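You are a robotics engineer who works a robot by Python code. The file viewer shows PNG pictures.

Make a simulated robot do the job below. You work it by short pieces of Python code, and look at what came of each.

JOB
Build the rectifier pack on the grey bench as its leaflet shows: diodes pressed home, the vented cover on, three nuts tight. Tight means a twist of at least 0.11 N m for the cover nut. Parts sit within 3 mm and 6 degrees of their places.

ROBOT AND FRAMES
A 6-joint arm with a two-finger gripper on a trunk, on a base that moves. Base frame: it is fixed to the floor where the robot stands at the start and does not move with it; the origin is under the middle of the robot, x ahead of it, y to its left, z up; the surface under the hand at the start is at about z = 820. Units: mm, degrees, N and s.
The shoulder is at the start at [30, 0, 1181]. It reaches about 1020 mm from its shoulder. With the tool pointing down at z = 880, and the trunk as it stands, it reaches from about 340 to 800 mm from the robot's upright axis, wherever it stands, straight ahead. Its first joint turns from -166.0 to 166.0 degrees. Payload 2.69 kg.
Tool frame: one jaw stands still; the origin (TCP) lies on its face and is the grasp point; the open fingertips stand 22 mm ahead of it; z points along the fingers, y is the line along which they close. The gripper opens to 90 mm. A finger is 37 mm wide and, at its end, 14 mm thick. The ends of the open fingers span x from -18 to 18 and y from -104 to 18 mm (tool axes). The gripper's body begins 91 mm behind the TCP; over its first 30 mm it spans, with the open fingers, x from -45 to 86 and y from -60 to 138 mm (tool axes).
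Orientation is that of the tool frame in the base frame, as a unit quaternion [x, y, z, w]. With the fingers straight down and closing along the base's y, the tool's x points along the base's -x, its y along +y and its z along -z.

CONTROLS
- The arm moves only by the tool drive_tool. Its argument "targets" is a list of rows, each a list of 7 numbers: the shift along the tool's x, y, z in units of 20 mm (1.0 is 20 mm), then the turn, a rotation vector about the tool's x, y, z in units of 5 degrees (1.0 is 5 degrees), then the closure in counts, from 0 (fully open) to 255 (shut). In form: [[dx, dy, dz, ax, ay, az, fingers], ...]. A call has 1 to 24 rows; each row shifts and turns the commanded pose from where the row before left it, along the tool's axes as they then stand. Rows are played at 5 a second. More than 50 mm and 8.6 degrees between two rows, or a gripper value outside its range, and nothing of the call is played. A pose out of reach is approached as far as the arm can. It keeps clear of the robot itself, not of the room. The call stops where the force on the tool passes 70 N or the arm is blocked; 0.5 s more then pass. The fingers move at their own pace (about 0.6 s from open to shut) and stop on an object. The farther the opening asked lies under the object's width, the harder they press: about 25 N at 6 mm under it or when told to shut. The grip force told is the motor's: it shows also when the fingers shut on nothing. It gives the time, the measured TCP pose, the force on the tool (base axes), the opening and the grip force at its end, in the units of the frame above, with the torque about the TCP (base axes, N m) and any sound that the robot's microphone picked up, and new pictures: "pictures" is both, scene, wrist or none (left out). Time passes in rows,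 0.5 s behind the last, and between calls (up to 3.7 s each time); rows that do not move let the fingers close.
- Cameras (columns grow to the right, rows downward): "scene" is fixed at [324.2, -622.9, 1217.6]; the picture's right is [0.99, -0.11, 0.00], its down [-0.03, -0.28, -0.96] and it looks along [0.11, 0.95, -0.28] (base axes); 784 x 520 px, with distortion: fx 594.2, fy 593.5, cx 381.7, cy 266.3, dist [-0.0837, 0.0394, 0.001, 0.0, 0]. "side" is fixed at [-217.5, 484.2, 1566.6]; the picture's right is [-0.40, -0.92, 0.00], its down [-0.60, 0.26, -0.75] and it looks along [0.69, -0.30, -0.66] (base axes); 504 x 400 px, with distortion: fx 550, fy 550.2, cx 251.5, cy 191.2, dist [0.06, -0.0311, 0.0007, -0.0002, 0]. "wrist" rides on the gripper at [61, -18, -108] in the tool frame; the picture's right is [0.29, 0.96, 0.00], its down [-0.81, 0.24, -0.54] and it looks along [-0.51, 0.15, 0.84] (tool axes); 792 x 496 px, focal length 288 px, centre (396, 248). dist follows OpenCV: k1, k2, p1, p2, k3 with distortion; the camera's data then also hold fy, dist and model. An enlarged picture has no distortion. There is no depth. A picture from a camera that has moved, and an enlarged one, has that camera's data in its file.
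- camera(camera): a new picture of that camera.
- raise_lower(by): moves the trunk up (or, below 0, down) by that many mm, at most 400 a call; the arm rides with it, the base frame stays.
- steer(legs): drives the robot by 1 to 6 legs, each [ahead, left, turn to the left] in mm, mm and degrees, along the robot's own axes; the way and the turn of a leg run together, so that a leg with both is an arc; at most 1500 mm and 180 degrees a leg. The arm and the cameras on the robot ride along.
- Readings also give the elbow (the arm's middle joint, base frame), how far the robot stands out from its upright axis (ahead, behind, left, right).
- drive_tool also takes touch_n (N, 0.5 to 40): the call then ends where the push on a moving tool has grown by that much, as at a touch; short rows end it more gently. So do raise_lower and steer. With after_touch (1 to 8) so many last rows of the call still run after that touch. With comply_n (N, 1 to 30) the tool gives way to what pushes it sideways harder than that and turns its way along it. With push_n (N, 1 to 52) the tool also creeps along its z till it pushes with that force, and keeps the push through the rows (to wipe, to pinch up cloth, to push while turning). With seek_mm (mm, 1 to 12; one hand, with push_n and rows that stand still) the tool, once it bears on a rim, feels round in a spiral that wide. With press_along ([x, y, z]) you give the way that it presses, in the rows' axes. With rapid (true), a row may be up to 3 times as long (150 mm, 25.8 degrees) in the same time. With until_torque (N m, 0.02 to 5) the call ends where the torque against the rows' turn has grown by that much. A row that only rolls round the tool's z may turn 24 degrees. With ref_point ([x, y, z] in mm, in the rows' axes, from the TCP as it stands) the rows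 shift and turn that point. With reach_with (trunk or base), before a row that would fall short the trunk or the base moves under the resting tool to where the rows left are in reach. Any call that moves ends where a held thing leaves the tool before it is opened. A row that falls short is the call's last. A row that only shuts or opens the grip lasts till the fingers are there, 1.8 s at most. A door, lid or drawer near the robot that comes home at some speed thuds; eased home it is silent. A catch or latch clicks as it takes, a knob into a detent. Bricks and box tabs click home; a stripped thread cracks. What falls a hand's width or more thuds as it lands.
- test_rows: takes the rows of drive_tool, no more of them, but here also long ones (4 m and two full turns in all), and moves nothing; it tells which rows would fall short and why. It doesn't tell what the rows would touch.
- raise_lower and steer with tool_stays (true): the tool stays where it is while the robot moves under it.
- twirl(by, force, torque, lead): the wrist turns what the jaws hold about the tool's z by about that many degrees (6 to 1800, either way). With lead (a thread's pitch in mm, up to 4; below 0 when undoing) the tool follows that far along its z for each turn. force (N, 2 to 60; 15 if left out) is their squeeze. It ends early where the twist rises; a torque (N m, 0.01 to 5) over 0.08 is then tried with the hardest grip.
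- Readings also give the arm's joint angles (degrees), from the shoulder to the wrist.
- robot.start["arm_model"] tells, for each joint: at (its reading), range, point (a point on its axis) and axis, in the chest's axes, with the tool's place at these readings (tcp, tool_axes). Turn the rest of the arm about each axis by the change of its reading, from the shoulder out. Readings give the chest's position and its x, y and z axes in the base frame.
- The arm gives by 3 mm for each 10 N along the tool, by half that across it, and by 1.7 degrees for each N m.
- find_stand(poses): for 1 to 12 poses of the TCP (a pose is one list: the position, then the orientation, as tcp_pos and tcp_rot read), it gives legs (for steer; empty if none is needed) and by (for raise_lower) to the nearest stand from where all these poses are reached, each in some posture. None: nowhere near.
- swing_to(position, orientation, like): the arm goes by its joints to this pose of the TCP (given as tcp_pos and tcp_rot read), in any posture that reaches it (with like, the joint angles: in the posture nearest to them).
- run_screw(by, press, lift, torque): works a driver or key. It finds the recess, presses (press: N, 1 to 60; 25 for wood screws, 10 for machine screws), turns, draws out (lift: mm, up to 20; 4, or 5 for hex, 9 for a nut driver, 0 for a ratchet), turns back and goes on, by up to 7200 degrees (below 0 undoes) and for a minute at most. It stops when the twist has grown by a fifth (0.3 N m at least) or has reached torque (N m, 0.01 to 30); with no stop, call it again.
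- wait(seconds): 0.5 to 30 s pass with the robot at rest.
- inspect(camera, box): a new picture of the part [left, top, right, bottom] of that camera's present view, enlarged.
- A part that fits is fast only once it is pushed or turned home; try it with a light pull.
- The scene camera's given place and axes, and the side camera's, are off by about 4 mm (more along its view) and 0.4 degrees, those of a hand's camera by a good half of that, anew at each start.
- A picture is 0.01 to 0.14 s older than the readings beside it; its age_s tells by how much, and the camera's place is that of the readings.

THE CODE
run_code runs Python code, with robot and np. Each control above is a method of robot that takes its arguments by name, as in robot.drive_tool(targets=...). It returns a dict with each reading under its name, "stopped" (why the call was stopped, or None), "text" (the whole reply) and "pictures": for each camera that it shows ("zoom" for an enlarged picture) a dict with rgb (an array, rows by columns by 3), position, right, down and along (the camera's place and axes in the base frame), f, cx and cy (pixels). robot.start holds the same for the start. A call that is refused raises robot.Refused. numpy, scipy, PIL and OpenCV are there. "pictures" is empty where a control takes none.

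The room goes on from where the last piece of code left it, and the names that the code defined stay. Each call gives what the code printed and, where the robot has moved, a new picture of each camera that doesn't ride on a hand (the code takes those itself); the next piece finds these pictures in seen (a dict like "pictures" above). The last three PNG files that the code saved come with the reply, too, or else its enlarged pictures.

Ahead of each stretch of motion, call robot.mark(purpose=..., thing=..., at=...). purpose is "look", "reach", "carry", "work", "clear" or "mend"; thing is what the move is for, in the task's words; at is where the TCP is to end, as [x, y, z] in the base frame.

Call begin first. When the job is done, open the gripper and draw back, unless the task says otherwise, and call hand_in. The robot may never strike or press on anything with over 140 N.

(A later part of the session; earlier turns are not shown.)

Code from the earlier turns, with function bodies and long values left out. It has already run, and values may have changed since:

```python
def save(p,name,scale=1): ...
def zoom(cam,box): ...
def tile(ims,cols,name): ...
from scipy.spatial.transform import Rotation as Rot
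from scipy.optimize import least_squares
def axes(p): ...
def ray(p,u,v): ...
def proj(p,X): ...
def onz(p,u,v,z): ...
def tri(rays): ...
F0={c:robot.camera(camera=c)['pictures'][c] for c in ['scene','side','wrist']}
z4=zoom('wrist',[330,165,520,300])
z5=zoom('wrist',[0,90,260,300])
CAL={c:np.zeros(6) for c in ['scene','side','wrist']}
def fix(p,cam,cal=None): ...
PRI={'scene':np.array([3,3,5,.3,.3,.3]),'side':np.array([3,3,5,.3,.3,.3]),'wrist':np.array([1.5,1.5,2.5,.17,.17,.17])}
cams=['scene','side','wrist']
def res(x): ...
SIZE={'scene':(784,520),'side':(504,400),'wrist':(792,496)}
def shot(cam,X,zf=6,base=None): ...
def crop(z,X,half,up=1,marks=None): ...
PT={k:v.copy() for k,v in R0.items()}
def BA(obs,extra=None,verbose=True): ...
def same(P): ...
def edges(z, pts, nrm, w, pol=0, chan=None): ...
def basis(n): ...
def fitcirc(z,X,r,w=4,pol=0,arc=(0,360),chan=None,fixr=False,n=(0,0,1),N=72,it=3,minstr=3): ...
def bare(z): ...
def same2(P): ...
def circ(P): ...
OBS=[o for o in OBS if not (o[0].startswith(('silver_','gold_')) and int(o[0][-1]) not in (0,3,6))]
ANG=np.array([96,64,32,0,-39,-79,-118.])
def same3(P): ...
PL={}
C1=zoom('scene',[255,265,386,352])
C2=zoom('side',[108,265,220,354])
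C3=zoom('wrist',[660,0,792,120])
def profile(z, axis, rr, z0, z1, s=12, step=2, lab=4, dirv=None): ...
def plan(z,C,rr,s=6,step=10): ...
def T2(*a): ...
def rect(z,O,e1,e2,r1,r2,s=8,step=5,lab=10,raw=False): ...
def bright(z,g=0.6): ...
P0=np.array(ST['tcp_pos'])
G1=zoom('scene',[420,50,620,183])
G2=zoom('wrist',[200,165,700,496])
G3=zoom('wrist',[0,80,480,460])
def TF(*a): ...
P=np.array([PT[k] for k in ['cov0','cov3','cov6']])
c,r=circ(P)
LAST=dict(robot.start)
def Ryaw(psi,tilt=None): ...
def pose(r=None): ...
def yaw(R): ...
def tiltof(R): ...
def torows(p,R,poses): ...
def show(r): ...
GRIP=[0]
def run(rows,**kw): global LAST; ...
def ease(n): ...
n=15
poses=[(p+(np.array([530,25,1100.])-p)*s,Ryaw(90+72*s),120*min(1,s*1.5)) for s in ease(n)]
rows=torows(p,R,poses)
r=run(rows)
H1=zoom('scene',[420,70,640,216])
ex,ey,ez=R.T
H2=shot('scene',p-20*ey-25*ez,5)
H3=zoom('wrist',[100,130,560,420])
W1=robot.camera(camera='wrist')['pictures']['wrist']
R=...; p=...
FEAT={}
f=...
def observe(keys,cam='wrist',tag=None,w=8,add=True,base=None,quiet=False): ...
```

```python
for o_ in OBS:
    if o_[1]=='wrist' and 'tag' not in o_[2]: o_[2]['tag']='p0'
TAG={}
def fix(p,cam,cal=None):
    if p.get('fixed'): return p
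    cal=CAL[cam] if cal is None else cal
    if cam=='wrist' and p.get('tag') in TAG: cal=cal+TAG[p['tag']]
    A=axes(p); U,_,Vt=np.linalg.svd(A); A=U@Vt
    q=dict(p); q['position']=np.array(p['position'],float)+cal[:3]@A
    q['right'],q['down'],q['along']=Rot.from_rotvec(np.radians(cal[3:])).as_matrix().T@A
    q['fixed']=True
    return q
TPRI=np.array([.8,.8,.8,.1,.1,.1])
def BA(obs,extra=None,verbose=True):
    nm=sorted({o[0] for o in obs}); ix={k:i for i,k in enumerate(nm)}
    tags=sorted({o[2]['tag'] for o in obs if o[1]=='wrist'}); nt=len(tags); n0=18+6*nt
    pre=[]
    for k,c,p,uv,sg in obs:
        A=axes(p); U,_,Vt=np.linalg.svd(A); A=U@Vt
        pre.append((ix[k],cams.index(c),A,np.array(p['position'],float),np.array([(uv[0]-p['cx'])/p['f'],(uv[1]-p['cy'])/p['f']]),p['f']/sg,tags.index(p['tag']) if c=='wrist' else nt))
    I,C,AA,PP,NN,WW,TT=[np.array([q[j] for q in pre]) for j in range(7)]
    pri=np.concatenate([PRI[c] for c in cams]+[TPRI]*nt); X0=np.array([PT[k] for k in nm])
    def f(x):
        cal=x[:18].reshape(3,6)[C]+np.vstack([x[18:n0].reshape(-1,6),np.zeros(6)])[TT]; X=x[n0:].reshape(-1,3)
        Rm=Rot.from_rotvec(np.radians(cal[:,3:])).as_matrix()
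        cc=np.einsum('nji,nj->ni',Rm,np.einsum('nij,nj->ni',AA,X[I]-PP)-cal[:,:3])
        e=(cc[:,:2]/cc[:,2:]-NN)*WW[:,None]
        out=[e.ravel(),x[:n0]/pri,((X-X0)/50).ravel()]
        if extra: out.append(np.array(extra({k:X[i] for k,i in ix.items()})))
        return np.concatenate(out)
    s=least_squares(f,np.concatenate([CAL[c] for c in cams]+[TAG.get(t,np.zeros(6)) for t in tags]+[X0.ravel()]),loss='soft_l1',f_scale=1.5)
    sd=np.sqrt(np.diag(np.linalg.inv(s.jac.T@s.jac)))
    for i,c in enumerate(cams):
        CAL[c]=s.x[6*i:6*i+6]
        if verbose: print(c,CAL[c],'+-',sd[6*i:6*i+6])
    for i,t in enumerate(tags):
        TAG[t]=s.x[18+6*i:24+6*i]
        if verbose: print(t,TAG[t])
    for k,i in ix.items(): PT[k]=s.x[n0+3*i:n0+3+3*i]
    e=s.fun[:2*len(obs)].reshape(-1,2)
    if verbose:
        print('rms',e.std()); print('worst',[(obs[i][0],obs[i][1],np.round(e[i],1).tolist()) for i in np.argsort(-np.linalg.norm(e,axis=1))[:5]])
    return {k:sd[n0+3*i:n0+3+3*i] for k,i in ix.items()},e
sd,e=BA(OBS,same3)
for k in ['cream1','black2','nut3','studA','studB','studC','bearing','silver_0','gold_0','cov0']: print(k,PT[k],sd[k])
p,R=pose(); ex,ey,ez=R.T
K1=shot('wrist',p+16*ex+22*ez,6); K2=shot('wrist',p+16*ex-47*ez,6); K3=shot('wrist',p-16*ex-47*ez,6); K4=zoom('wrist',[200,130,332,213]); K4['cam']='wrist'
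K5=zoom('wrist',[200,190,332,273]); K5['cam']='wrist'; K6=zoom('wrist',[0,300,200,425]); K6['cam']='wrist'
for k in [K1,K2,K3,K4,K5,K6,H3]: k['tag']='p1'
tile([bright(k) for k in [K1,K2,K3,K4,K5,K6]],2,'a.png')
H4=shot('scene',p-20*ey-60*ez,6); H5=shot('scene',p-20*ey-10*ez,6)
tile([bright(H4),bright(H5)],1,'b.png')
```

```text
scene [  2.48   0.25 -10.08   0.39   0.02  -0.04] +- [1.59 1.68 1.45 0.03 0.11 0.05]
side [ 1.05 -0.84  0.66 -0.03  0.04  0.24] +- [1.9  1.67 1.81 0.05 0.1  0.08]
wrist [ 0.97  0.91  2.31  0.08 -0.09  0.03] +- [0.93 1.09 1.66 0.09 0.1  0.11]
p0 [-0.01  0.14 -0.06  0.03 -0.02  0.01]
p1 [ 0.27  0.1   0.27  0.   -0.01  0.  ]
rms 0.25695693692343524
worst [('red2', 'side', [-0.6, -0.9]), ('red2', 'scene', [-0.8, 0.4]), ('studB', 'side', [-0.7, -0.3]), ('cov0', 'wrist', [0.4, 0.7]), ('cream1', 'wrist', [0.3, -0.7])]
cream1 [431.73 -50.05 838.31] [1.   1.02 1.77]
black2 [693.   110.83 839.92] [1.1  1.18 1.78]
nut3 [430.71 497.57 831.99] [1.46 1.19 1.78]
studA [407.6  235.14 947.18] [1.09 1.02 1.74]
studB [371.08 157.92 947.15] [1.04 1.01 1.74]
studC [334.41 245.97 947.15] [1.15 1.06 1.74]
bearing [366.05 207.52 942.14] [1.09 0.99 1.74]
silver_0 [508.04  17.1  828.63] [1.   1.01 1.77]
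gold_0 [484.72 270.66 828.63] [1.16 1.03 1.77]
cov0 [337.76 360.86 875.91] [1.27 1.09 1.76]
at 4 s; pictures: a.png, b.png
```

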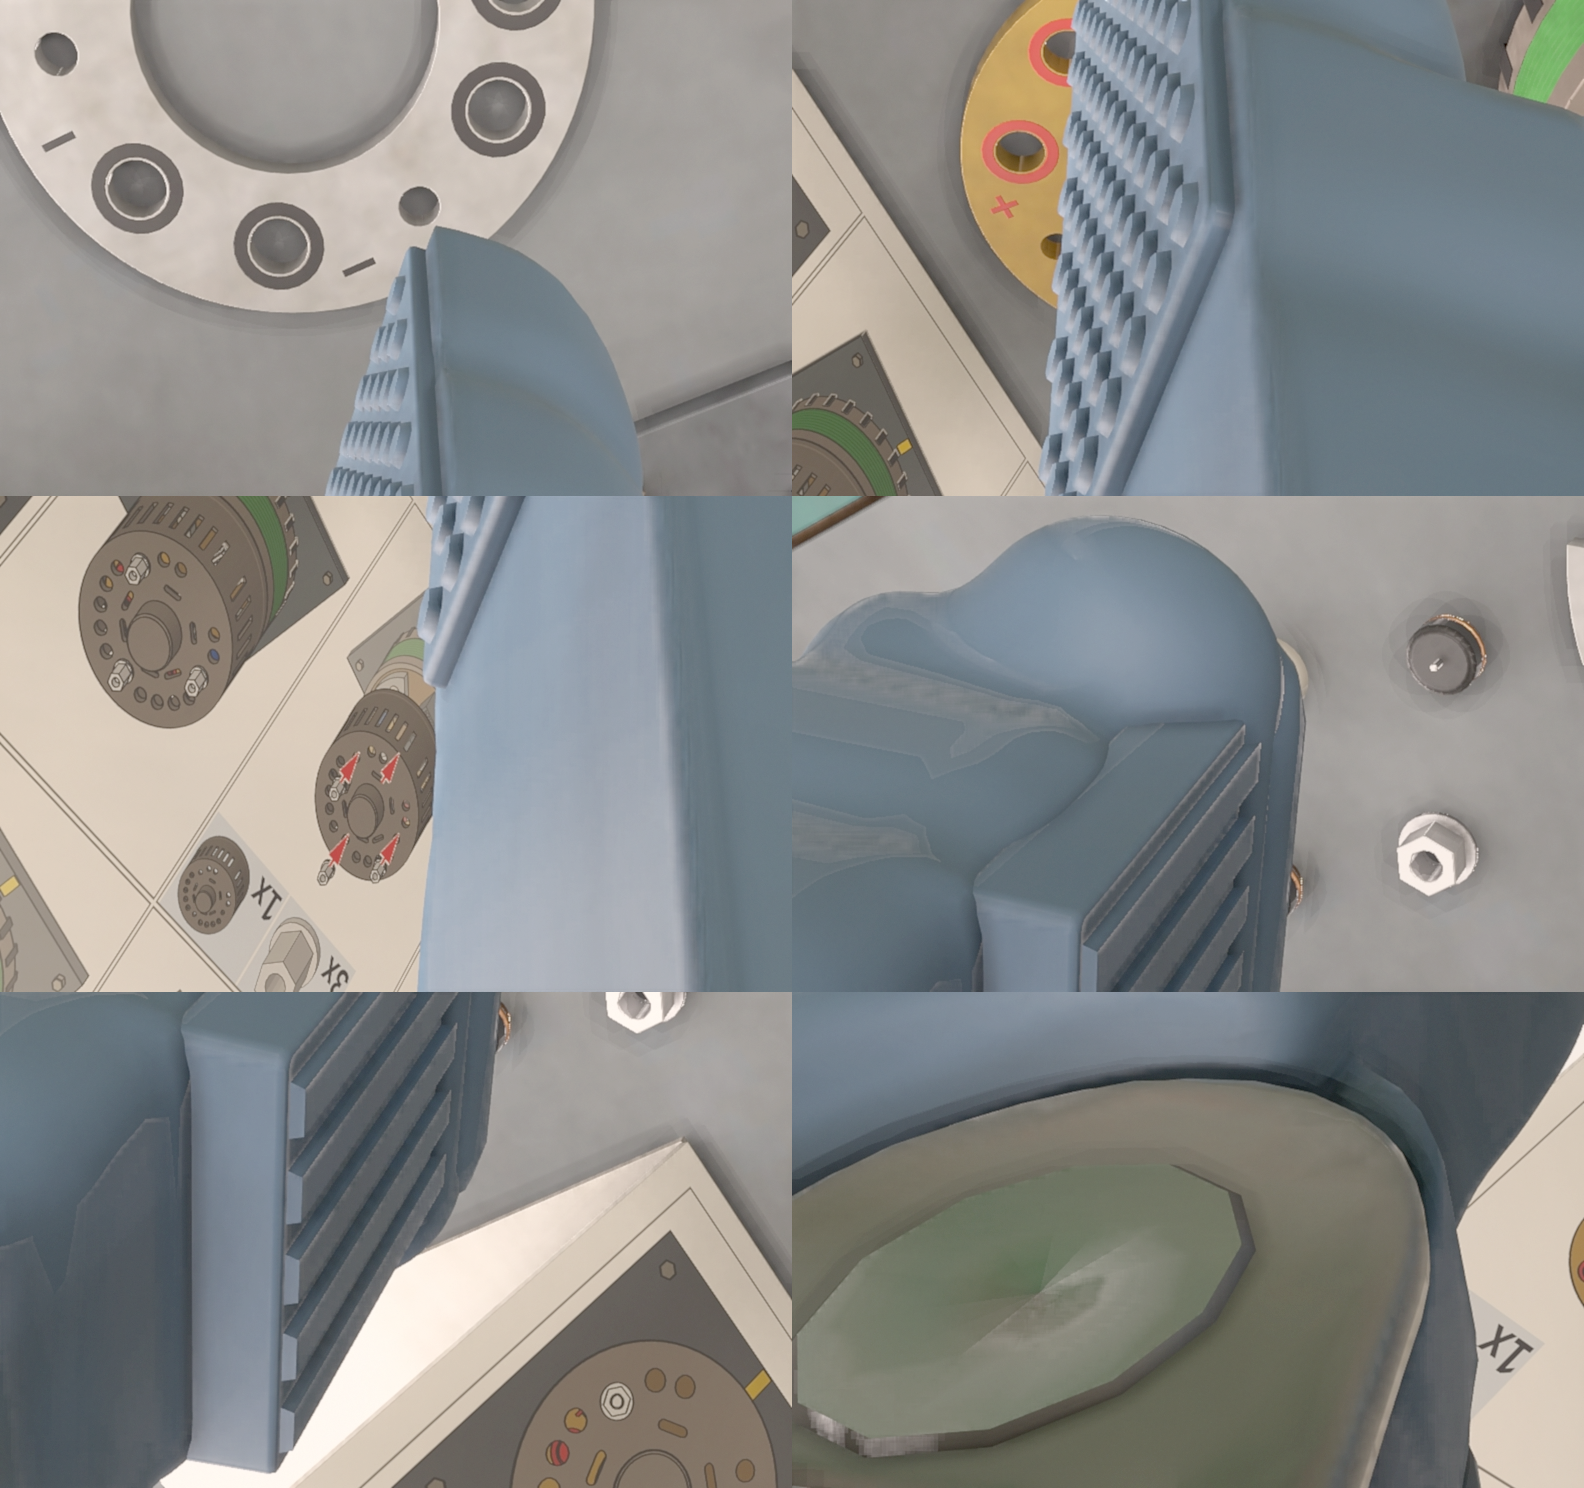

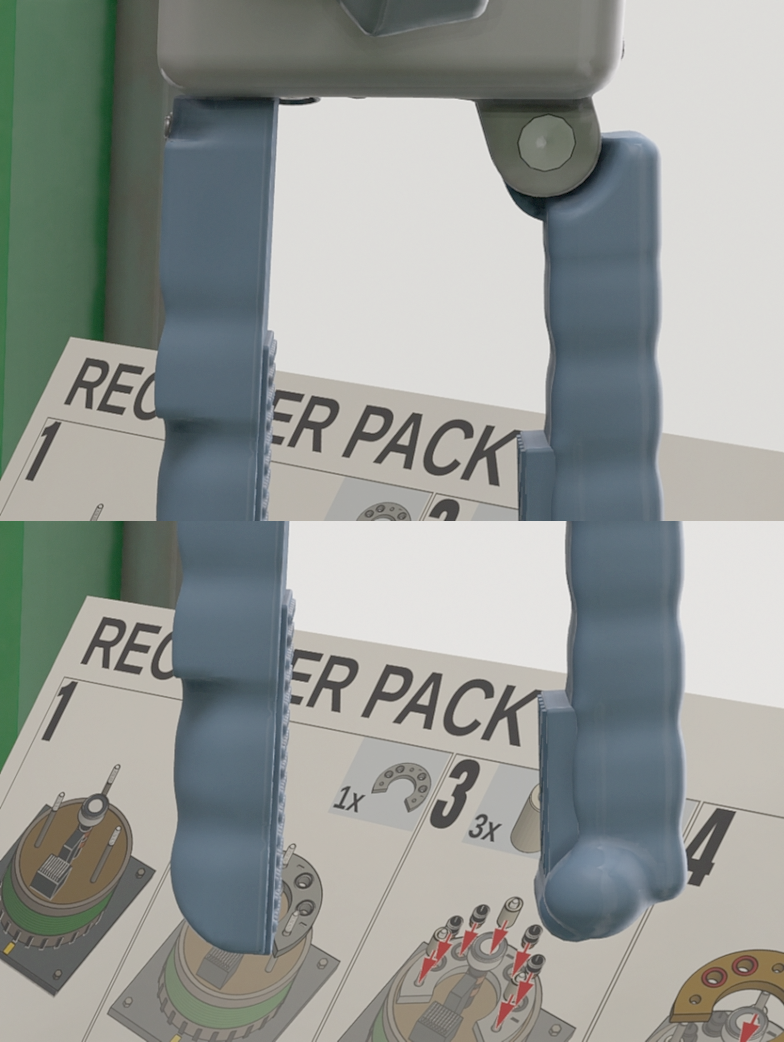

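```python
ACT=np.array([[0.2869,0.958,0.0],[-0.8089,0.2424,-0.5356],[-0.5131,0.1533,0.8445]]); U,_,Vt=np.linalg.svd(ACT); ACT=U@Vt
CPT=np.array([61,-18.2,-108.4])
def toolfromcam(w):   # nominal tool pose from the wrist picture's reported pose
    A=axes(w); U,_,Vt=np.linalg.svd(A); A=U@Vt
    R=A.T@ACT; return np.array(w['position'],float)-R@CPT,R
p,R=toolfromcam(W1); print(p,yaw(R),tiltof(R))
FP={}
for n,(a,b) in {'padtip':((K1,413,247),(H5,272,953-521)),'padtop':((K2,1222-792,218),(H4,268,340)),'pivot':((K6,1042-792,1290-992),(H4,546,143)),'mpadtop':((K4,1080-792,912-496),(H5,545,712-521)),'bodytip':((K1,436,227),(H5,263,954-521))}.items():
    X,e=T2(a,b); FP[n]=(X-p)@R; print(n,FP[n],np.round(e,2))
def intool(z):  # the picture with its pose in the nominal tool frame
    p,R=toolfromcam(z); q=dict(fix(z,'wrist')); q['position']=(q['position']-p)@R
    for k in ['right','down','along']: q[k]=q[k]@R
    return q
def onplane(q,u,v,n,d):
    o,r=ray(q,u,v); n=np.array(n,float); return o+r*(d-o@n)/(r@n)
print('far pad corner',onplane(intool(K3),437,686-496,[0,0,1],FP['padtop'][2]))
print('mpad far corner',onplane(intool(K5),275,1470-992,[0,0,1],FP['mpadtop'][2]))
for z in [G2,G3,z4,z5]: z['tag']='p0'; z['cam']='wrist'
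x=FP['mpadtop'][0]
print('open: mpad top',onplane(intool(z5),1122-792,232,[1,0,0],x),'mpad low',onplane(intool(z5),1130-792,128,[1,0,0],x))
print('48: mpad top',onplane(intool(K4),1080-792,912-496,[1,0,0],x),'mpad low',onplane(intool(K4),1243-792,722-496,[1,0,0],x))
ex,ey,ez=R.T
p0,R0_=toolfromcam(F0['wrist'])
tile([rect(bright(H5),p,ey,ez,(-80,30),(-35,30),s=12,step=2,lab=10)],1,'a.png')
tile([rect(bright(G1),p0,-R0_[:,0],R0_[:,2],(-30,30),(-55,30),s=12,step=2),rect(bright(G1),p0-101*R0_[:,1],-R0_[:,0],R0_[:,2],(-30,30),(-55,30),s=12,step=2)],2,'b.png')
```

```text
[ 527.09   24.47 1101.67] 161.7727529082932 [0.14 0.27 0.  ]
padtip [15.48 -0.53 20.83] [0.3 0.3]
padtop [ 16.27  -0.25 -46.8 ] [0.04 0.04]
pivot [ 13.36 -48.8  -83.49] [0.03 0.03]
mpadtop [ 14.47 -48.82 -26.78] [0.19 0.19]
bodytip [17.53  0.89 20.71] [0.08 0.08]
far pad corner [-12.89  -0.24 -46.8 ]
mpad far corner [-12.74 -49.17 -26.78]
open: mpad top [ 14.47 -72.97 -35.48] mpad low [ 14.47 -90.61  -8.38]
48: mpad top [ 14.47 -49.   -26.86] mpad low [ 14.47 -51.29   2.49]
at 4 s; pictures: a.png, b.png
```

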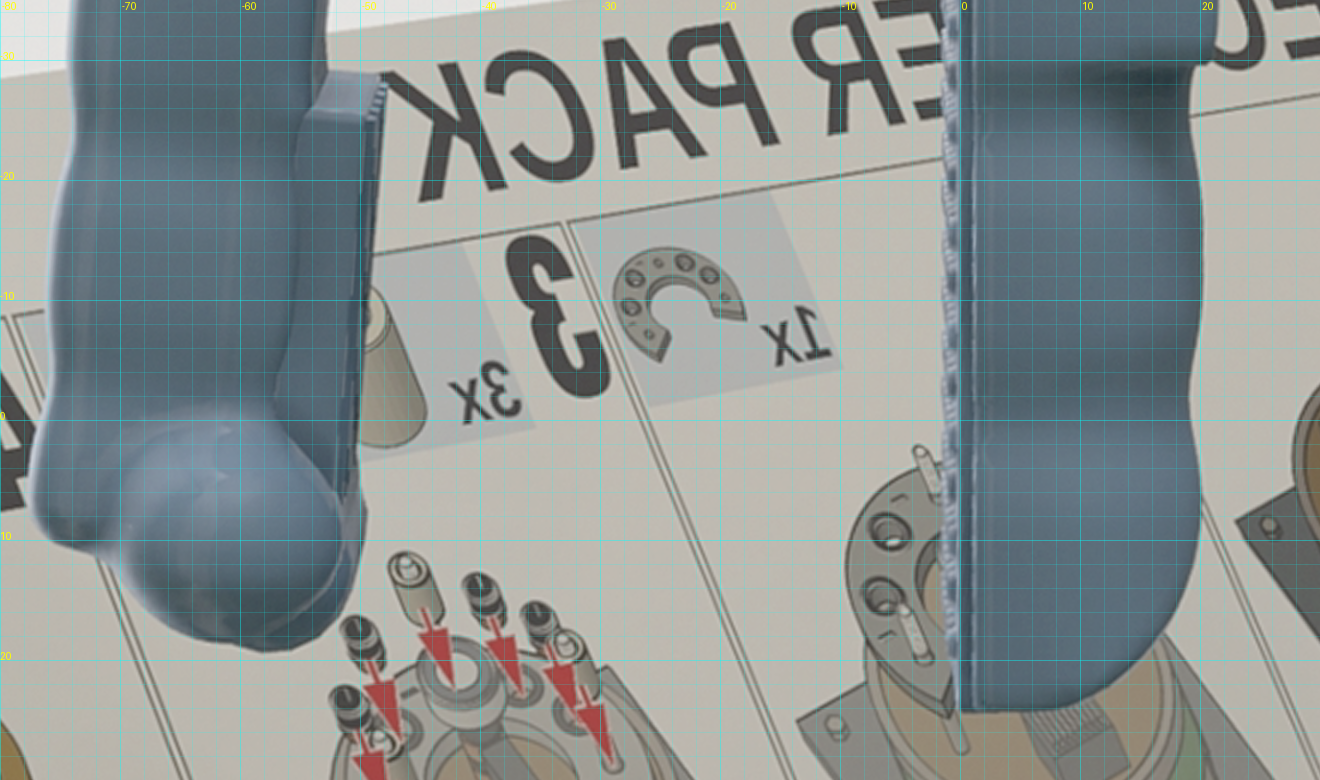

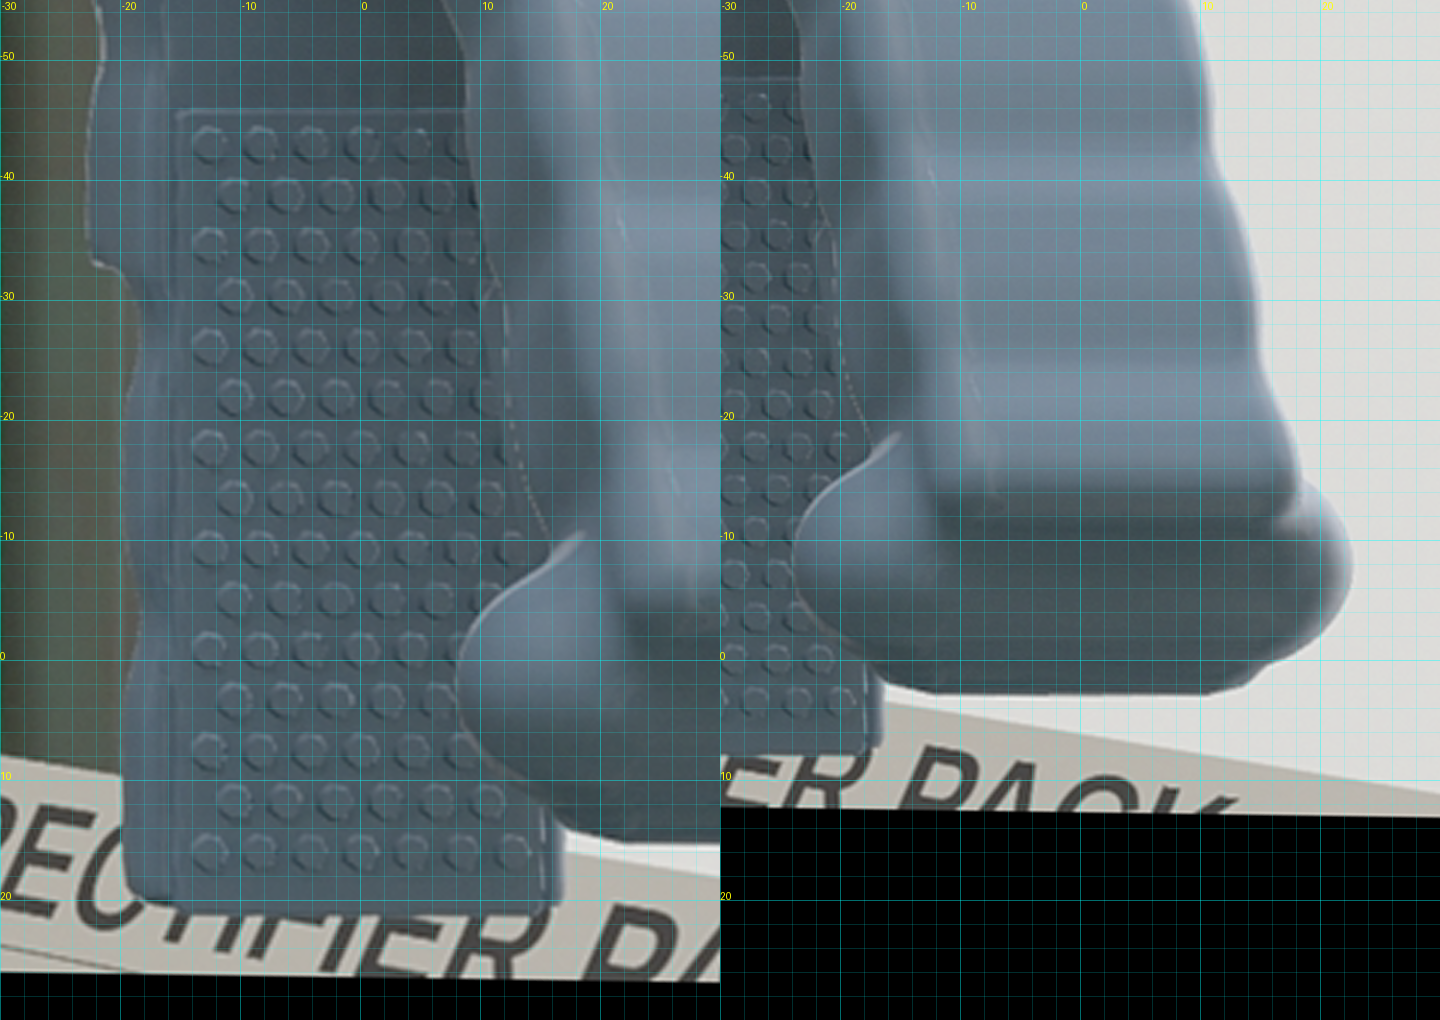

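```python
TAB=820.7; TIP=np.array([0,0,21.])
def refit_plates():
    for pl in ['silver','gold']:
        P=np.array([PT[f'{pl}_{i}'] for i in range(7)]); c,r=circ(P); a=np.degrees(np.arctan2(P[:,1]-c[1],P[:,0]-c[0]))
        PL[pl]=(np.r_[c,P[:,2].mean()],a[3]+np.mean((a-a[3]-ANG+180)%360-180))
    P=np.array([PT[k] for k in ['studC','studA','studB']]); c,r=circ(P); a=np.degrees(np.arctan2(P[:,1]-c[1],P[:,0]-c[0]))
    PL['base']=(np.r_[c,P[:,2].mean()],np.mean(a-ANG[[0,3,6]])); print(PL,r)
refit_plates()
def U(a): return np.array([np.cos(np.radians(a)),np.sin(np.radians(a)),0.])
def cnt(gap): return float(np.clip((90.4-gap)/0.351,0,255))
def pnp(ms,base,prior=TPRI*1.5):
    # ms: list of (X world, raw picture, uv); returns the per-picture correction
    def f(x):
        out=[x/prior]
        for X,z,uv in ms: out.append((proj(fix(z,'wrist',CAL['wrist']+x),X)[0]-uv)/0.5)
        return np.concatenate(out)
    s=least_squares(f,np.zeros(6),loss='soft_l1',f_scale=1.5); return s.x,s.fun[6:].reshape(-1,2)*0.5,np.sqrt(np.diag(np.linalg.inv(s.jac.T@s.jac)))
def tooltrue(w):  # tool pose in the picture-world frame from a tagged wrist picture
    a=intool(dict(w,tag=None)); b=fix(w,'wrist')
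    R=axes(b).T@axes(a); return b['position']-R@a['position'],R
NT=[1]; CUR={}
def wshot(X,size_mm,base):
    d=(np.array(X)-fix(base,'wrist')['position'])@base['along']; zf=float(np.clip(496/(size_mm*base['f']/d),1.2,6))
    z=shot('wrist',X,zf,base=base); z['tag']=base.get('tag'); z['pxmm']=z['f']/d; return z
def locate(keys,quiet=False,add=False):
    NT[0]+=1; tag=f'p{NT[0]}'; base=robot.camera(camera='wrist')['pictures']['wrist']; base['tag']=tag; base['cam']='wrist'
    zs={}
    for k in keys:
        c=(PT[k]-base['position'])@base['along']; u,v=proj(fix(base,'wrist'),PT[k])[0]
        if c>20 and 6<u<786 and 6<v<440: zs[k]=wshot(PT[k],max(30,4.5*FEAT[k][0]),base)
    for it,wmm in enumerate([1.8,0.7]):
        ms=[];good=[]
        for k,z in zs.items():
            r,pol=FEAT[k][:2]; f=fitcirc(z,PT[k],r,w=max(3,wmm*z['pxmm']),pol=pol)
            if abs(f['r']-r)<0.18 and f['mad']<max(0.25,0.03*z['pxmm']) and f['n']>56: ms.append((PT[k],bare(z),f['uv'])); good.append(k)
        if ms: TAG[tag],e,sd=pnp(ms,base)
    if not ms: e=np.zeros((1,2)); sd=TPRI; TAG[tag]=np.zeros(6)
    if add:
        for k,m in zip(good,ms): OBS.append((k,'wrist',m[1],m[2],0.7))
    p,R=tooltrue(base); CUR.update(p=p,R=R,base=base,good=good)
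    if not quiet:
        pn,Rn=toolfromcam(base)
        print(tag,len(good),'feats',good,'rms %.2f'%e.std(),'corr',TAG[tag],'sd',sd[:3]); print('  tool',p,'yaw %.2f'%yaw(R),'tilt',tiltof(R)[:2],'| cam-read',pn,'tcp-read',np.array(LAST['tcp_pos']))
    return base
def smooth(ways,n,g=None,gfrac=(0,0.7),rotfrac=(0,1),R0=None,R1=None,turn=None):
    # ways: TCP points; a rounded path through them by a B-spline, n rows
    from scipy.interpolate import BSpline
    W=np.array(ways,float); k=min(3,len(W)-1); kn=np.r_[[0]*k,np.linspace(0,1,len(W)-k+1),[1]*k]
    P=BSpline(kn,W,k)(np.linspace(0,1,400)); L=np.r_[0,np.cumsum(np.linalg.norm(np.diff(P,axis=0),axis=1))]+np.linspace(0,1e-6,400)
    y0,y1=yaw(R0),yaw(R1); dy=(y1-y0+180)%360-180 if turn is None else turn+((y1-y0-turn+180)%360-180)
    t0,t1=tiltof(R0),tiltof(R1); g0=GRIP[0]; g=g0 if g is None else g; out=[]
    for i,s in enumerate(ease(n)):
        t=(i+1)/n; q=np.array([np.interp(s*L[-1],L,P[:,j]) for j in range(3)])
        u=np.clip((t-rotfrac[0])/(rotfrac[1]-rotfrac[0]),0,1); u=u-np.sin(2*np.pi*u)/(2*np.pi)*0.3
        out.append((q,Ryaw(y0+dy*u,t0+(t1-t0)*u),g0+(g-g0)*np.clip((t-gfrac[0])/(gfrac[1]-gfrac[0]),0,1)))
    return out
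def play(poses,**kw):
    rows=torows(CUR['p'],CUR['R'],poses); r=None
    for i in range(0,len(rows),24):
        r=run(rows[i:i+24],**kw)
        if r['stopped']: break
    if not r['stopped']: CUR.update(p=poses[-1][0],R=poses[-1][1])
    show(r); 
    for l in r['text'].split('\n'):
        if not l.startswith(('t:','tcp_','contact_force','wrist_torque','finger_gap','grasp_force','joint','elbow','trunk','robot x','stands','chest')): print('  >',l)
    return r
b=locate(list(FEAT))
C,a3=PL['silver']; Rg=Ryaw(262,(-4.5,0,0)); Tg=C+26.3*U(82); Tg[2]=TAB+0.3; Pg=Tg-Rg@TIP
hov=Pg+[0,0,30]
poses=smooth([CUR['p'],hov+[0,0,90],hov],17,g=cnt(43),R0=CUR['R'],R1=Rg,rotfrac=(0,0.92))
print(robot.test_rows(targets=torows(CUR['p'],CUR['R'],poses))['text'])
robot.mark(purpose='reach',thing='silver plate',at=Pg.tolist())
r=play(poses); print('aim',hov)
b=locate(list(FEAT),add=True); save(b,'a.png')
```

```text
{'silver': (array([546.14,  49.41, 828.65]), np.float64(124.27277496804034)), 'gold': (array([516.54, 232.19, 828.64]), np.float64(33.691443274814326)), 'base': (array([366.11, 207.52, 947.16]), np.float64(33.62834627185694))} 49.83906486978246
p2 13 feats ['silver_0', 'silver_1', 'silver_2', 'silver_3', 'silver_4', 'silver_5', 'silver_6', 'gold_4', 'gold_5', 'bearing', 'cov0', 'cov3', 'cov6'] rms 0.11 corr [ 0.02 -0.01  0.   -0.   -0.   -0.  ] sd [0.28 0.28 0.14]
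  tool [ 527.07   24.46 1101.67] yaw 161.77 tilt [0.14 0.26] | cam-read [ 527.09   24.47 1101.67] tcp-read [ 529.1   25.3 1101.9]
every row is in reach
t 7.8 tcp [551.1  79.7 871.3] yaw 262.32 tilt [-4.5  -0.27] F [-0.1, 0.5, 0.5] T [-0.02, 0.06, -0.03] gap 42.0 grip 0.1 stopped None q [-10.6, 47.3, 0.0, 105.8, -8.8, 28.6, -153.9]
aim [550.03  77.08 871.94]
p3 6 feats ['silver_3', 'silver_4', 'silver_5', 'silver_6', 'gold_4', 'gold_5'] rms 0.26 corr [-0.04  0.14  0.05  0.05  0.03 -0.05] sd [0.19 0.28 0.11]
  tool [549.34  77.49 872.23] yaw 262.41 tilt [-4.47 -0.23] | cam-read [549.38  77.51 872.25] tcp-read [551.1  79.7 871.3]
at 8 s; pictures: scene, side, a.png
```

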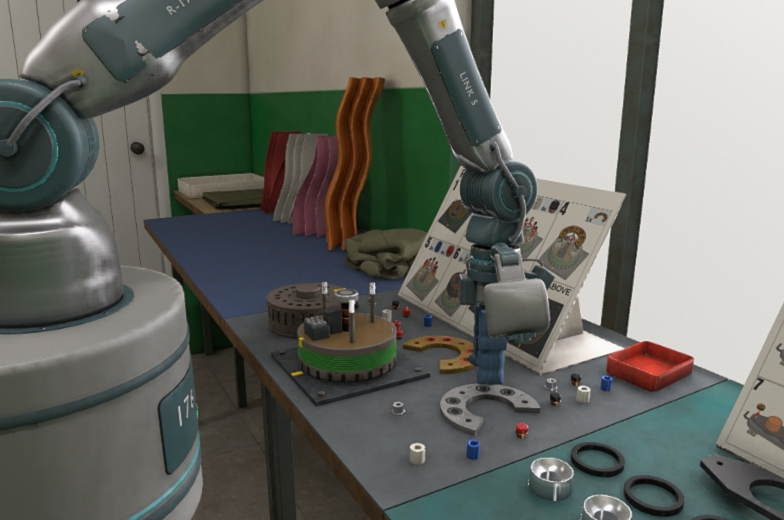

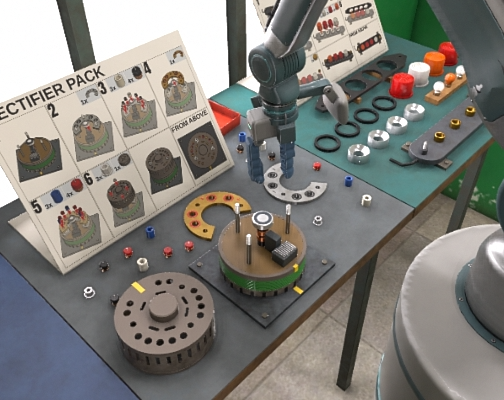

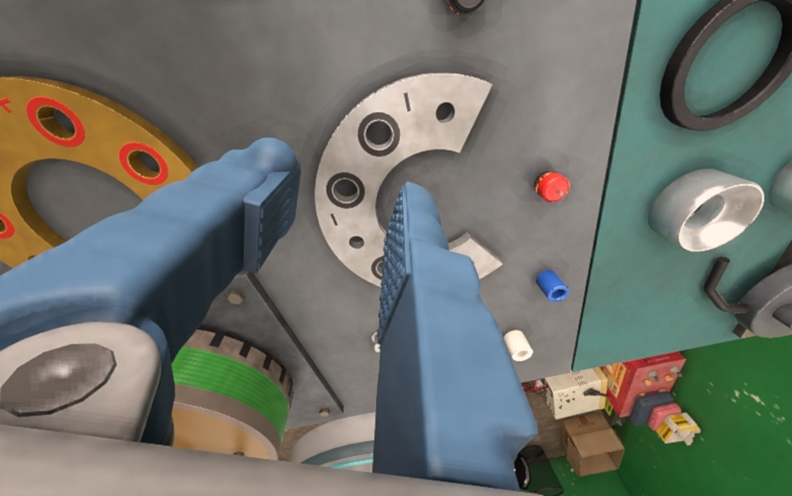

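```python
def here():
    base=robot.camera(camera='wrist')['pictures']['wrist']; base['cam']='wrist'
    p,R=toolfromcam(base); CUR.update(p=p,R=R,base=base); return base
def pr(s=''):
    print(s,'tool',CUR['p'],'tip',CUR['p']+CUR['R']@TIP,'yaw %.2f'%yaw(CUR['R']),'tilt',tiltof(CUR['R'])[:2])
g=GRIP[0]
poses=[(Pg+[0,0,h],Rg,g) for h in (26,20,14,9,5,3,2,1.4,0.8,0.2,-0.4,-1,-1.6,-2.2,-2.8)]
r=play(poses,touch_n=2.5)
b=here(); pr('after'); print('aim',Pg)
r=robot.wait(seconds=0.5); print(r['contact_force'],r['wrist_torque']); LAST=r
b=here(); pr('after')
p,R=CUR['p'],CUR['R']
tile([bright(shot('scene',p+R@[0,-15,10],6)),bright(wshot(p+R@[0,-15,15],90,b))],2,'a.png'); save(bright(shot('side',p+R@[0,-15,10],6)),'b.png',2)
```

```text
t 10.9 tcp [552.   80.5 841.8] yaw 261.61 tilt [-4.46  0.33] F [0.5, 0.6, 0.8] T [0.04, -0.02, 0.0] gap 42.0 grip 0.1 stopped stopped in row 12: the force on the tool changed by as much as was asked; the commanded pose now lies on the row's line, as far along as the tool got q [-10.6, 50.8, 0.0, 105.1, -10.1, 25.5, -151.9]
  > stopped in row 12: the force on the tool changed by as much as was asked; the commanded pose now lies on the row's line, as far along as the tool got
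after tool [549.73  78.26 841.35] tip [549.57  76.59 820.41] yaw 261.75 tilt [-4.58  0.24]
aim [550.03  77.08 841.94]
[0.2, 0.7, 1.5] [0.02, -0.01, -0.01]
after tool [549.64  78.14 841.34] tip [549.49  76.46 820.41] yaw 261.75 tilt [-4.59  0.24]
at 11 s; pictures: scene, side, a.png, b.png
```

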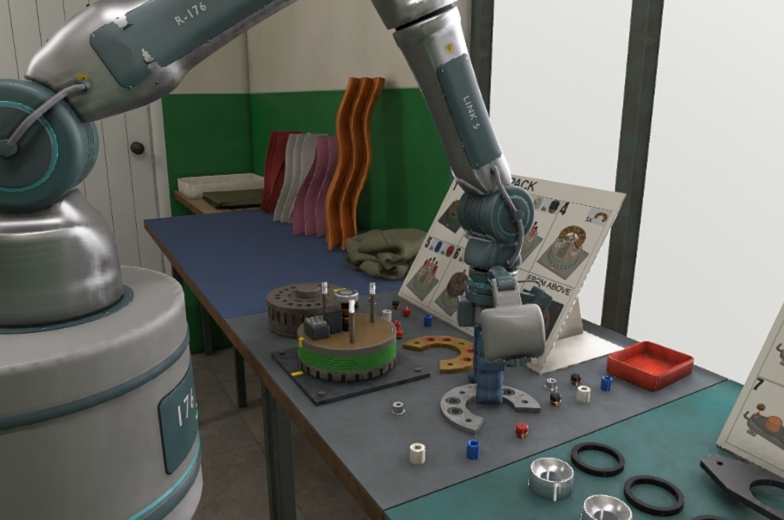

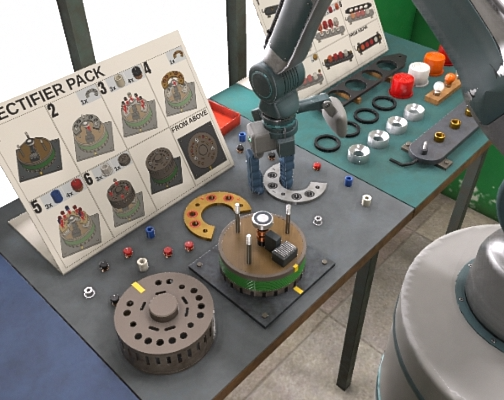

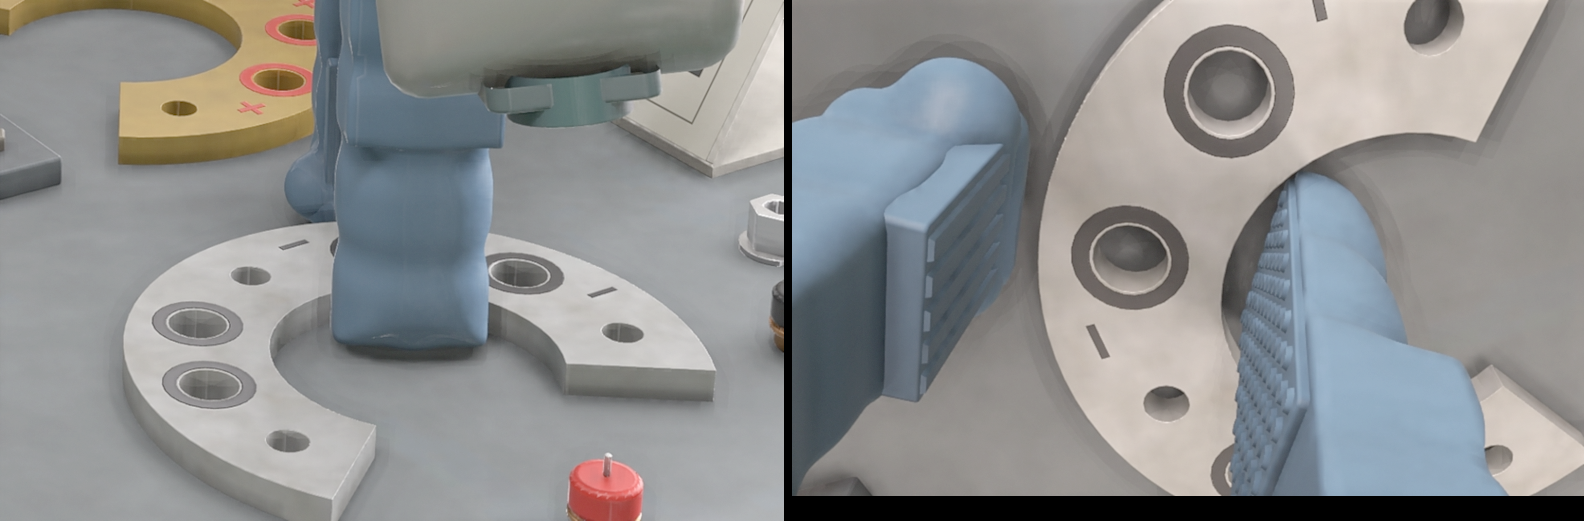

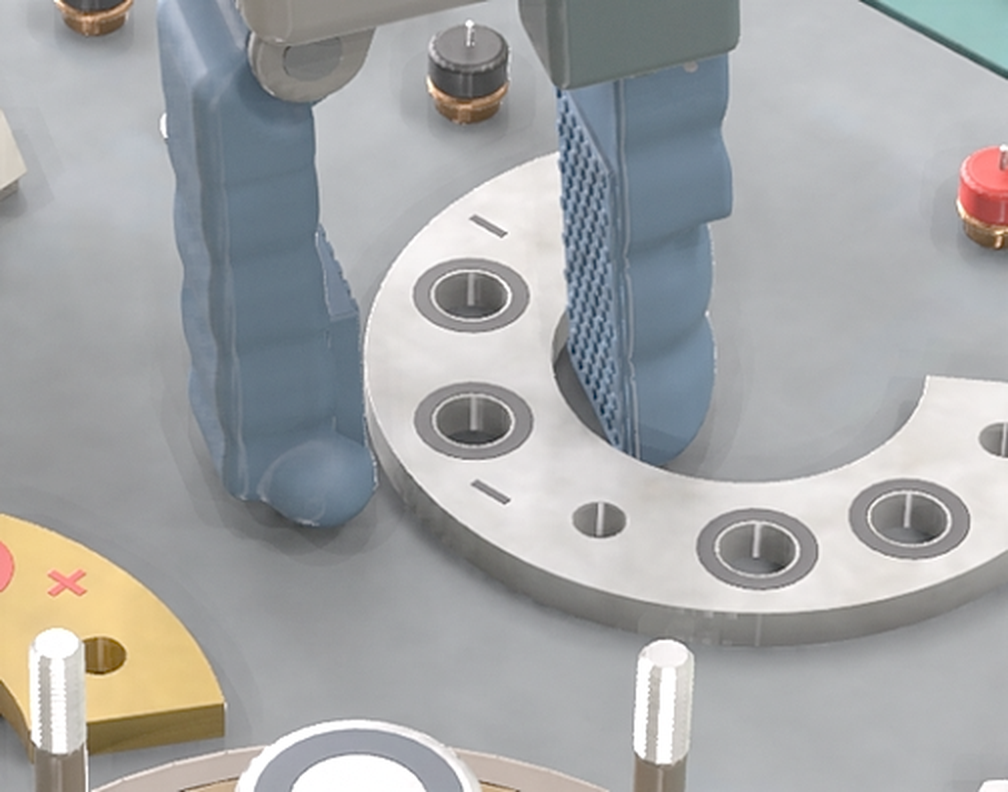

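```python
robot.mark(purpose='reach',thing='silver plate',at=CUR['p'].tolist())
p,R=CUR['p'],CUR['R']
r=play([(p+[0,0,0.2],R,cnt(37)),(p+[0,0,0.2],R,cnt(28)),(p+[0,0,0.2],R,cnt(28)),(p+[0,0,0.2],R,cnt(28))])
b=here(); pr('after')
def platepts(C,R,pl=None):
    return np.array([C+R@(50*U(a)) for a in ANG])
def fitplate(pl,C,R,cs=('wrist','scene','side'),quiet=False,w0=2.0):
    # C: centre of the top face, R: plate axes (x toward the middle stud hole); fits rings, holes and rims in the cameras named
    zs=[]
    for c in cs:
        base=CUR['base'] if c=='wrist' else F0[c]
        if c=='wrist':
            for i,X in enumerate(platepts(C,R)):
                u,v=proj(fix(base,c),X)[0]
                if 10<u<780 and 10<v<430: zs.append((wshot(X,50,base),[i]))
        else:
            z=shot(c,C,6 if c=='scene' else 5.5,base=base); z['pxmm']=z['f']/((C-z['position'])@z['along']); zs.append((z,range(7)))
    for it,wmm in enumerate([w0,0.8,0.5]):
        P=platepts(C,R); ms=[]
        for z,ii in zs:
            for i in ii:
                r,pol=FEAT[f'{pl}_{i}']; f=fitcirc(z,P[i],r,w=max(3,wmm*z['pxmm']),pol=pol,n=R[:,2])
                if abs(f['r']-r)<0.2 and f['mad']<max(0.25,0.03*z['pxmm']) and f['n']>50: ms.append((i,fix(z,z['cam']),f['uv'],z['cam']))
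        def fn(x):
            Q=platepts(C+x[:3],Rot.from_rotvec(np.radians(x[3:])).as_matrix()@R)
            return np.concatenate([(proj(q,Q[i])[0]-uv)/0.5 for i,q,uv,c in ms]+[x/5])
        s=least_squares(fn,np.zeros(6),loss='soft_l1'); C=C+s.x[:3]; R=Rot.from_rotvec(np.radians(s.x[3:])).as_matrix()@R
    if not quiet:
        print(pl,[(i,c[:2]) for i,q,uv,c in ms],'rms px %.2f'%(s.fun[:-6].std()*.5),'sd',np.sqrt(np.diag(np.linalg.inv(s.jac.T@s.jac))))
        print('  centre',C,'angle %.2f'%np.degrees(np.arctan2(R[1,0],R[0,0])),'normal(deg)',np.degrees(R[:2,2]))
    return C,R
def Rz(a): return Rot.from_euler('z',a,degrees=True).as_matrix()
import warnings; warnings.filterwarnings('ignore')
Cs,Rs=fitplate('silver',PL['silver'][0],Rz(PL['silver'][1]))
p,R=CUR['p'],CUR['R']; print('in tool',(Cs-p)@R)
tile([bright(shot('scene',p+R@[0,-15,10],6)),bright(wshot(p+R@[0,-15,15],90,b))],2,'a.png'); save(bright(shot('side',p+R@[0,-15,10],6)),'b.png',2)
```

```text
t 12.7 tcp [551.9  78.2 842.1] yaw 261.50 tilt [-4.24  0.2 ] F [-0.3, 0.5, 1.6] T [-0.16, 0.0, -0.03] gap 36.0 grip 22.3 stopped None q [-10.5, 50.8, 0.0, 104.9, -9.6, 25.6, -152.4]
  > mean force: [0.0, 0.29, 0.99]
after tool [551.02  79.07 841.35] tip [550.86  77.51 820.41] yaw 261.72 tilt [-4.27  0.19]
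silver [(0, 'si'), (3, 'si')] rms px 0.02 sd [3.37 2.33 3.6  0.89 4.53 0.76]
  centre [547.85  47.86 828.59] angle 126.07 normal(deg) [ 1.84 -0.47]
in tool [ 1.31 30.3  15.07]
at 13 s; pictures: scene, side, a.png, b.png
```

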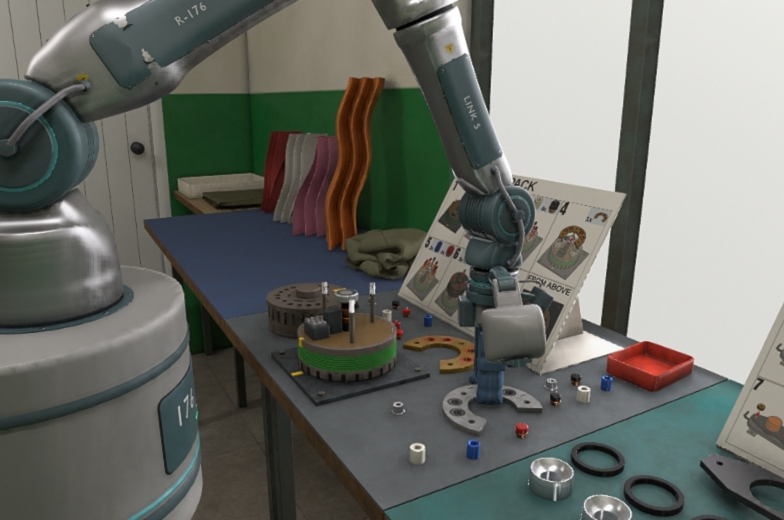

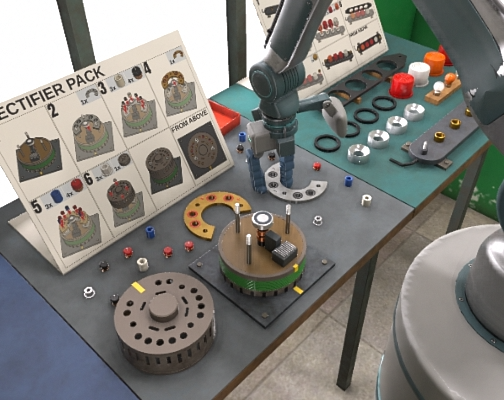

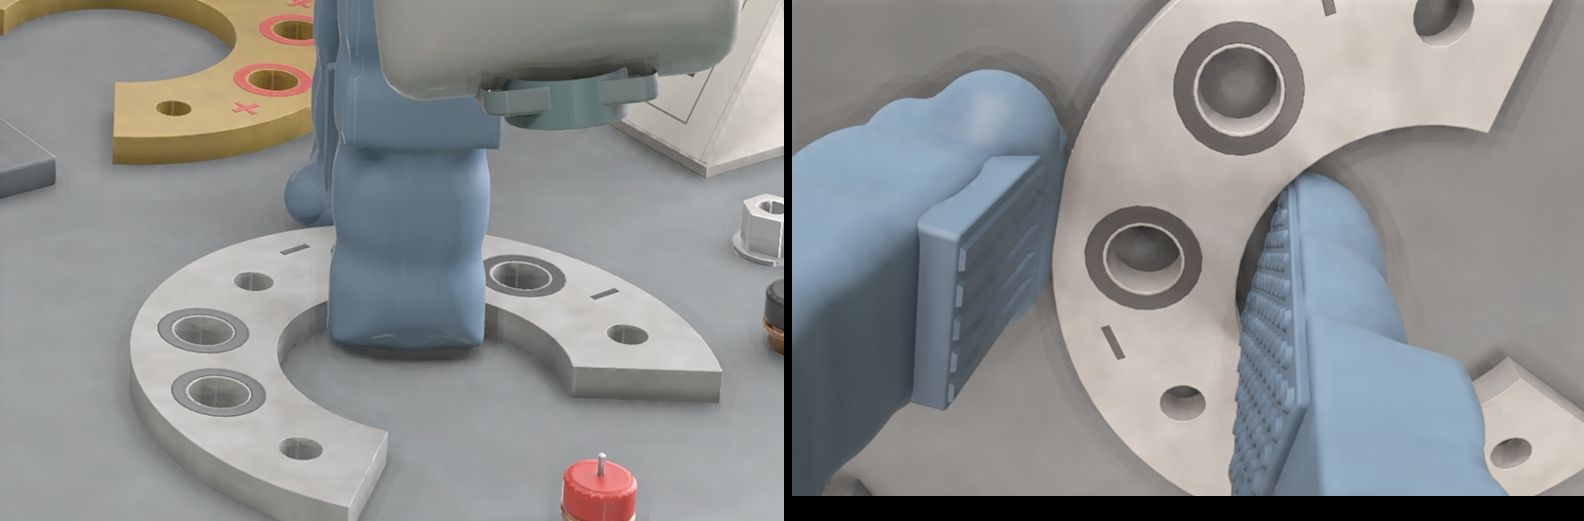

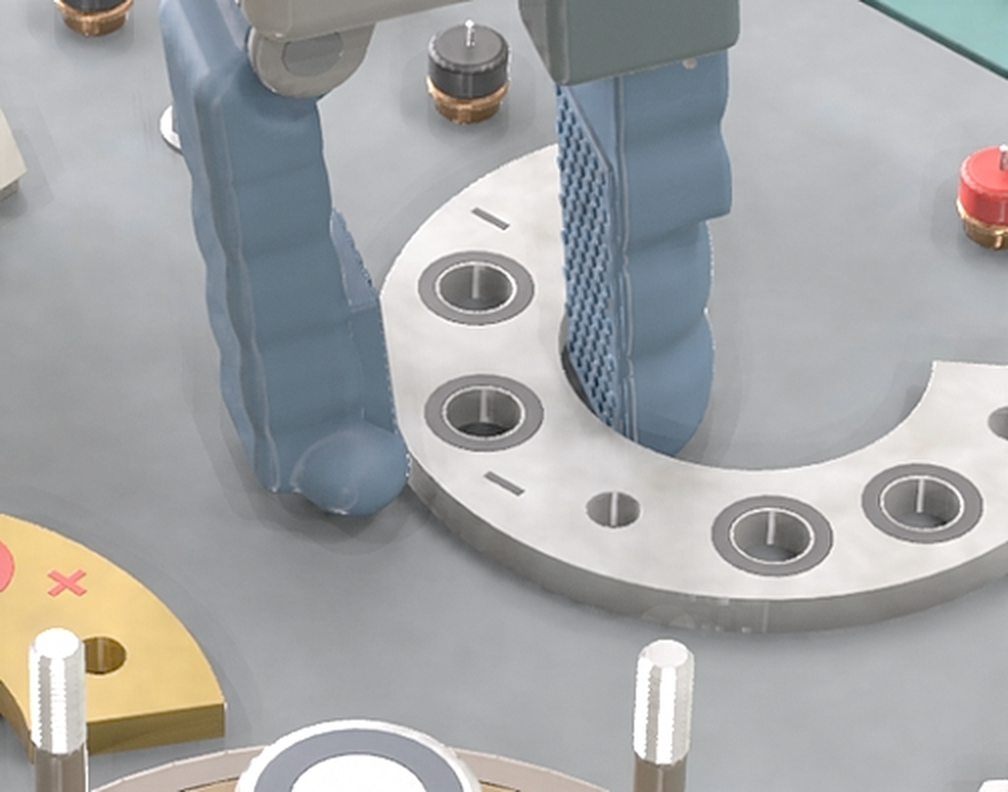

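```python
Cs,Rs=fitplate('silver',np.array([547.9,47.9,828.7]),Rz(126.0),w0=2.5)
Cs,Rs=fitplate('silver',Cs,Rs,w0=1.2)
p,R=CUR['p'],CUR['R']; print('in tool',(Cs-p)@R)
```

```text
silver [(3, 'wr'), (4, 'wr'), (5, 'wr'), (6, 'wr'), (0, 'sc'), (1, 'sc'), (2, 'sc'), (3, 'sc'), (5, 'sc'), (6, 'sc'), (0, 'si'), (1, 'si'), (3, 'si')] rms px 4.15 sd [0.07 0.08 0.11 0.19 0.12 0.07]
  centre [548.82  49.81 827.33] angle 126.75 normal(deg) [ 0.47 -0.25]
silver [(0, 'wr'), (3, 'wr'), (4, 'wr'), (5, 'wr'), (6, 'wr'), (0, 'sc'), (1, 'sc'), (2, 'sc'), (3, 'sc'), (5, 'sc'), (6, 'sc'), (3, 'si')] rms px 3.31 sd [0.07 0.08 0.16 0.14 0.21 0.08]
  centre [548.4   50.32 827.17] angle 126.14 normal(deg) [ 0.25 -0.69]
in tool [ 1.49 27.68 16.3 ]
at 13 s; pictures: 232_zoom.png, 233_zoom.png, 234_zoom.png
```

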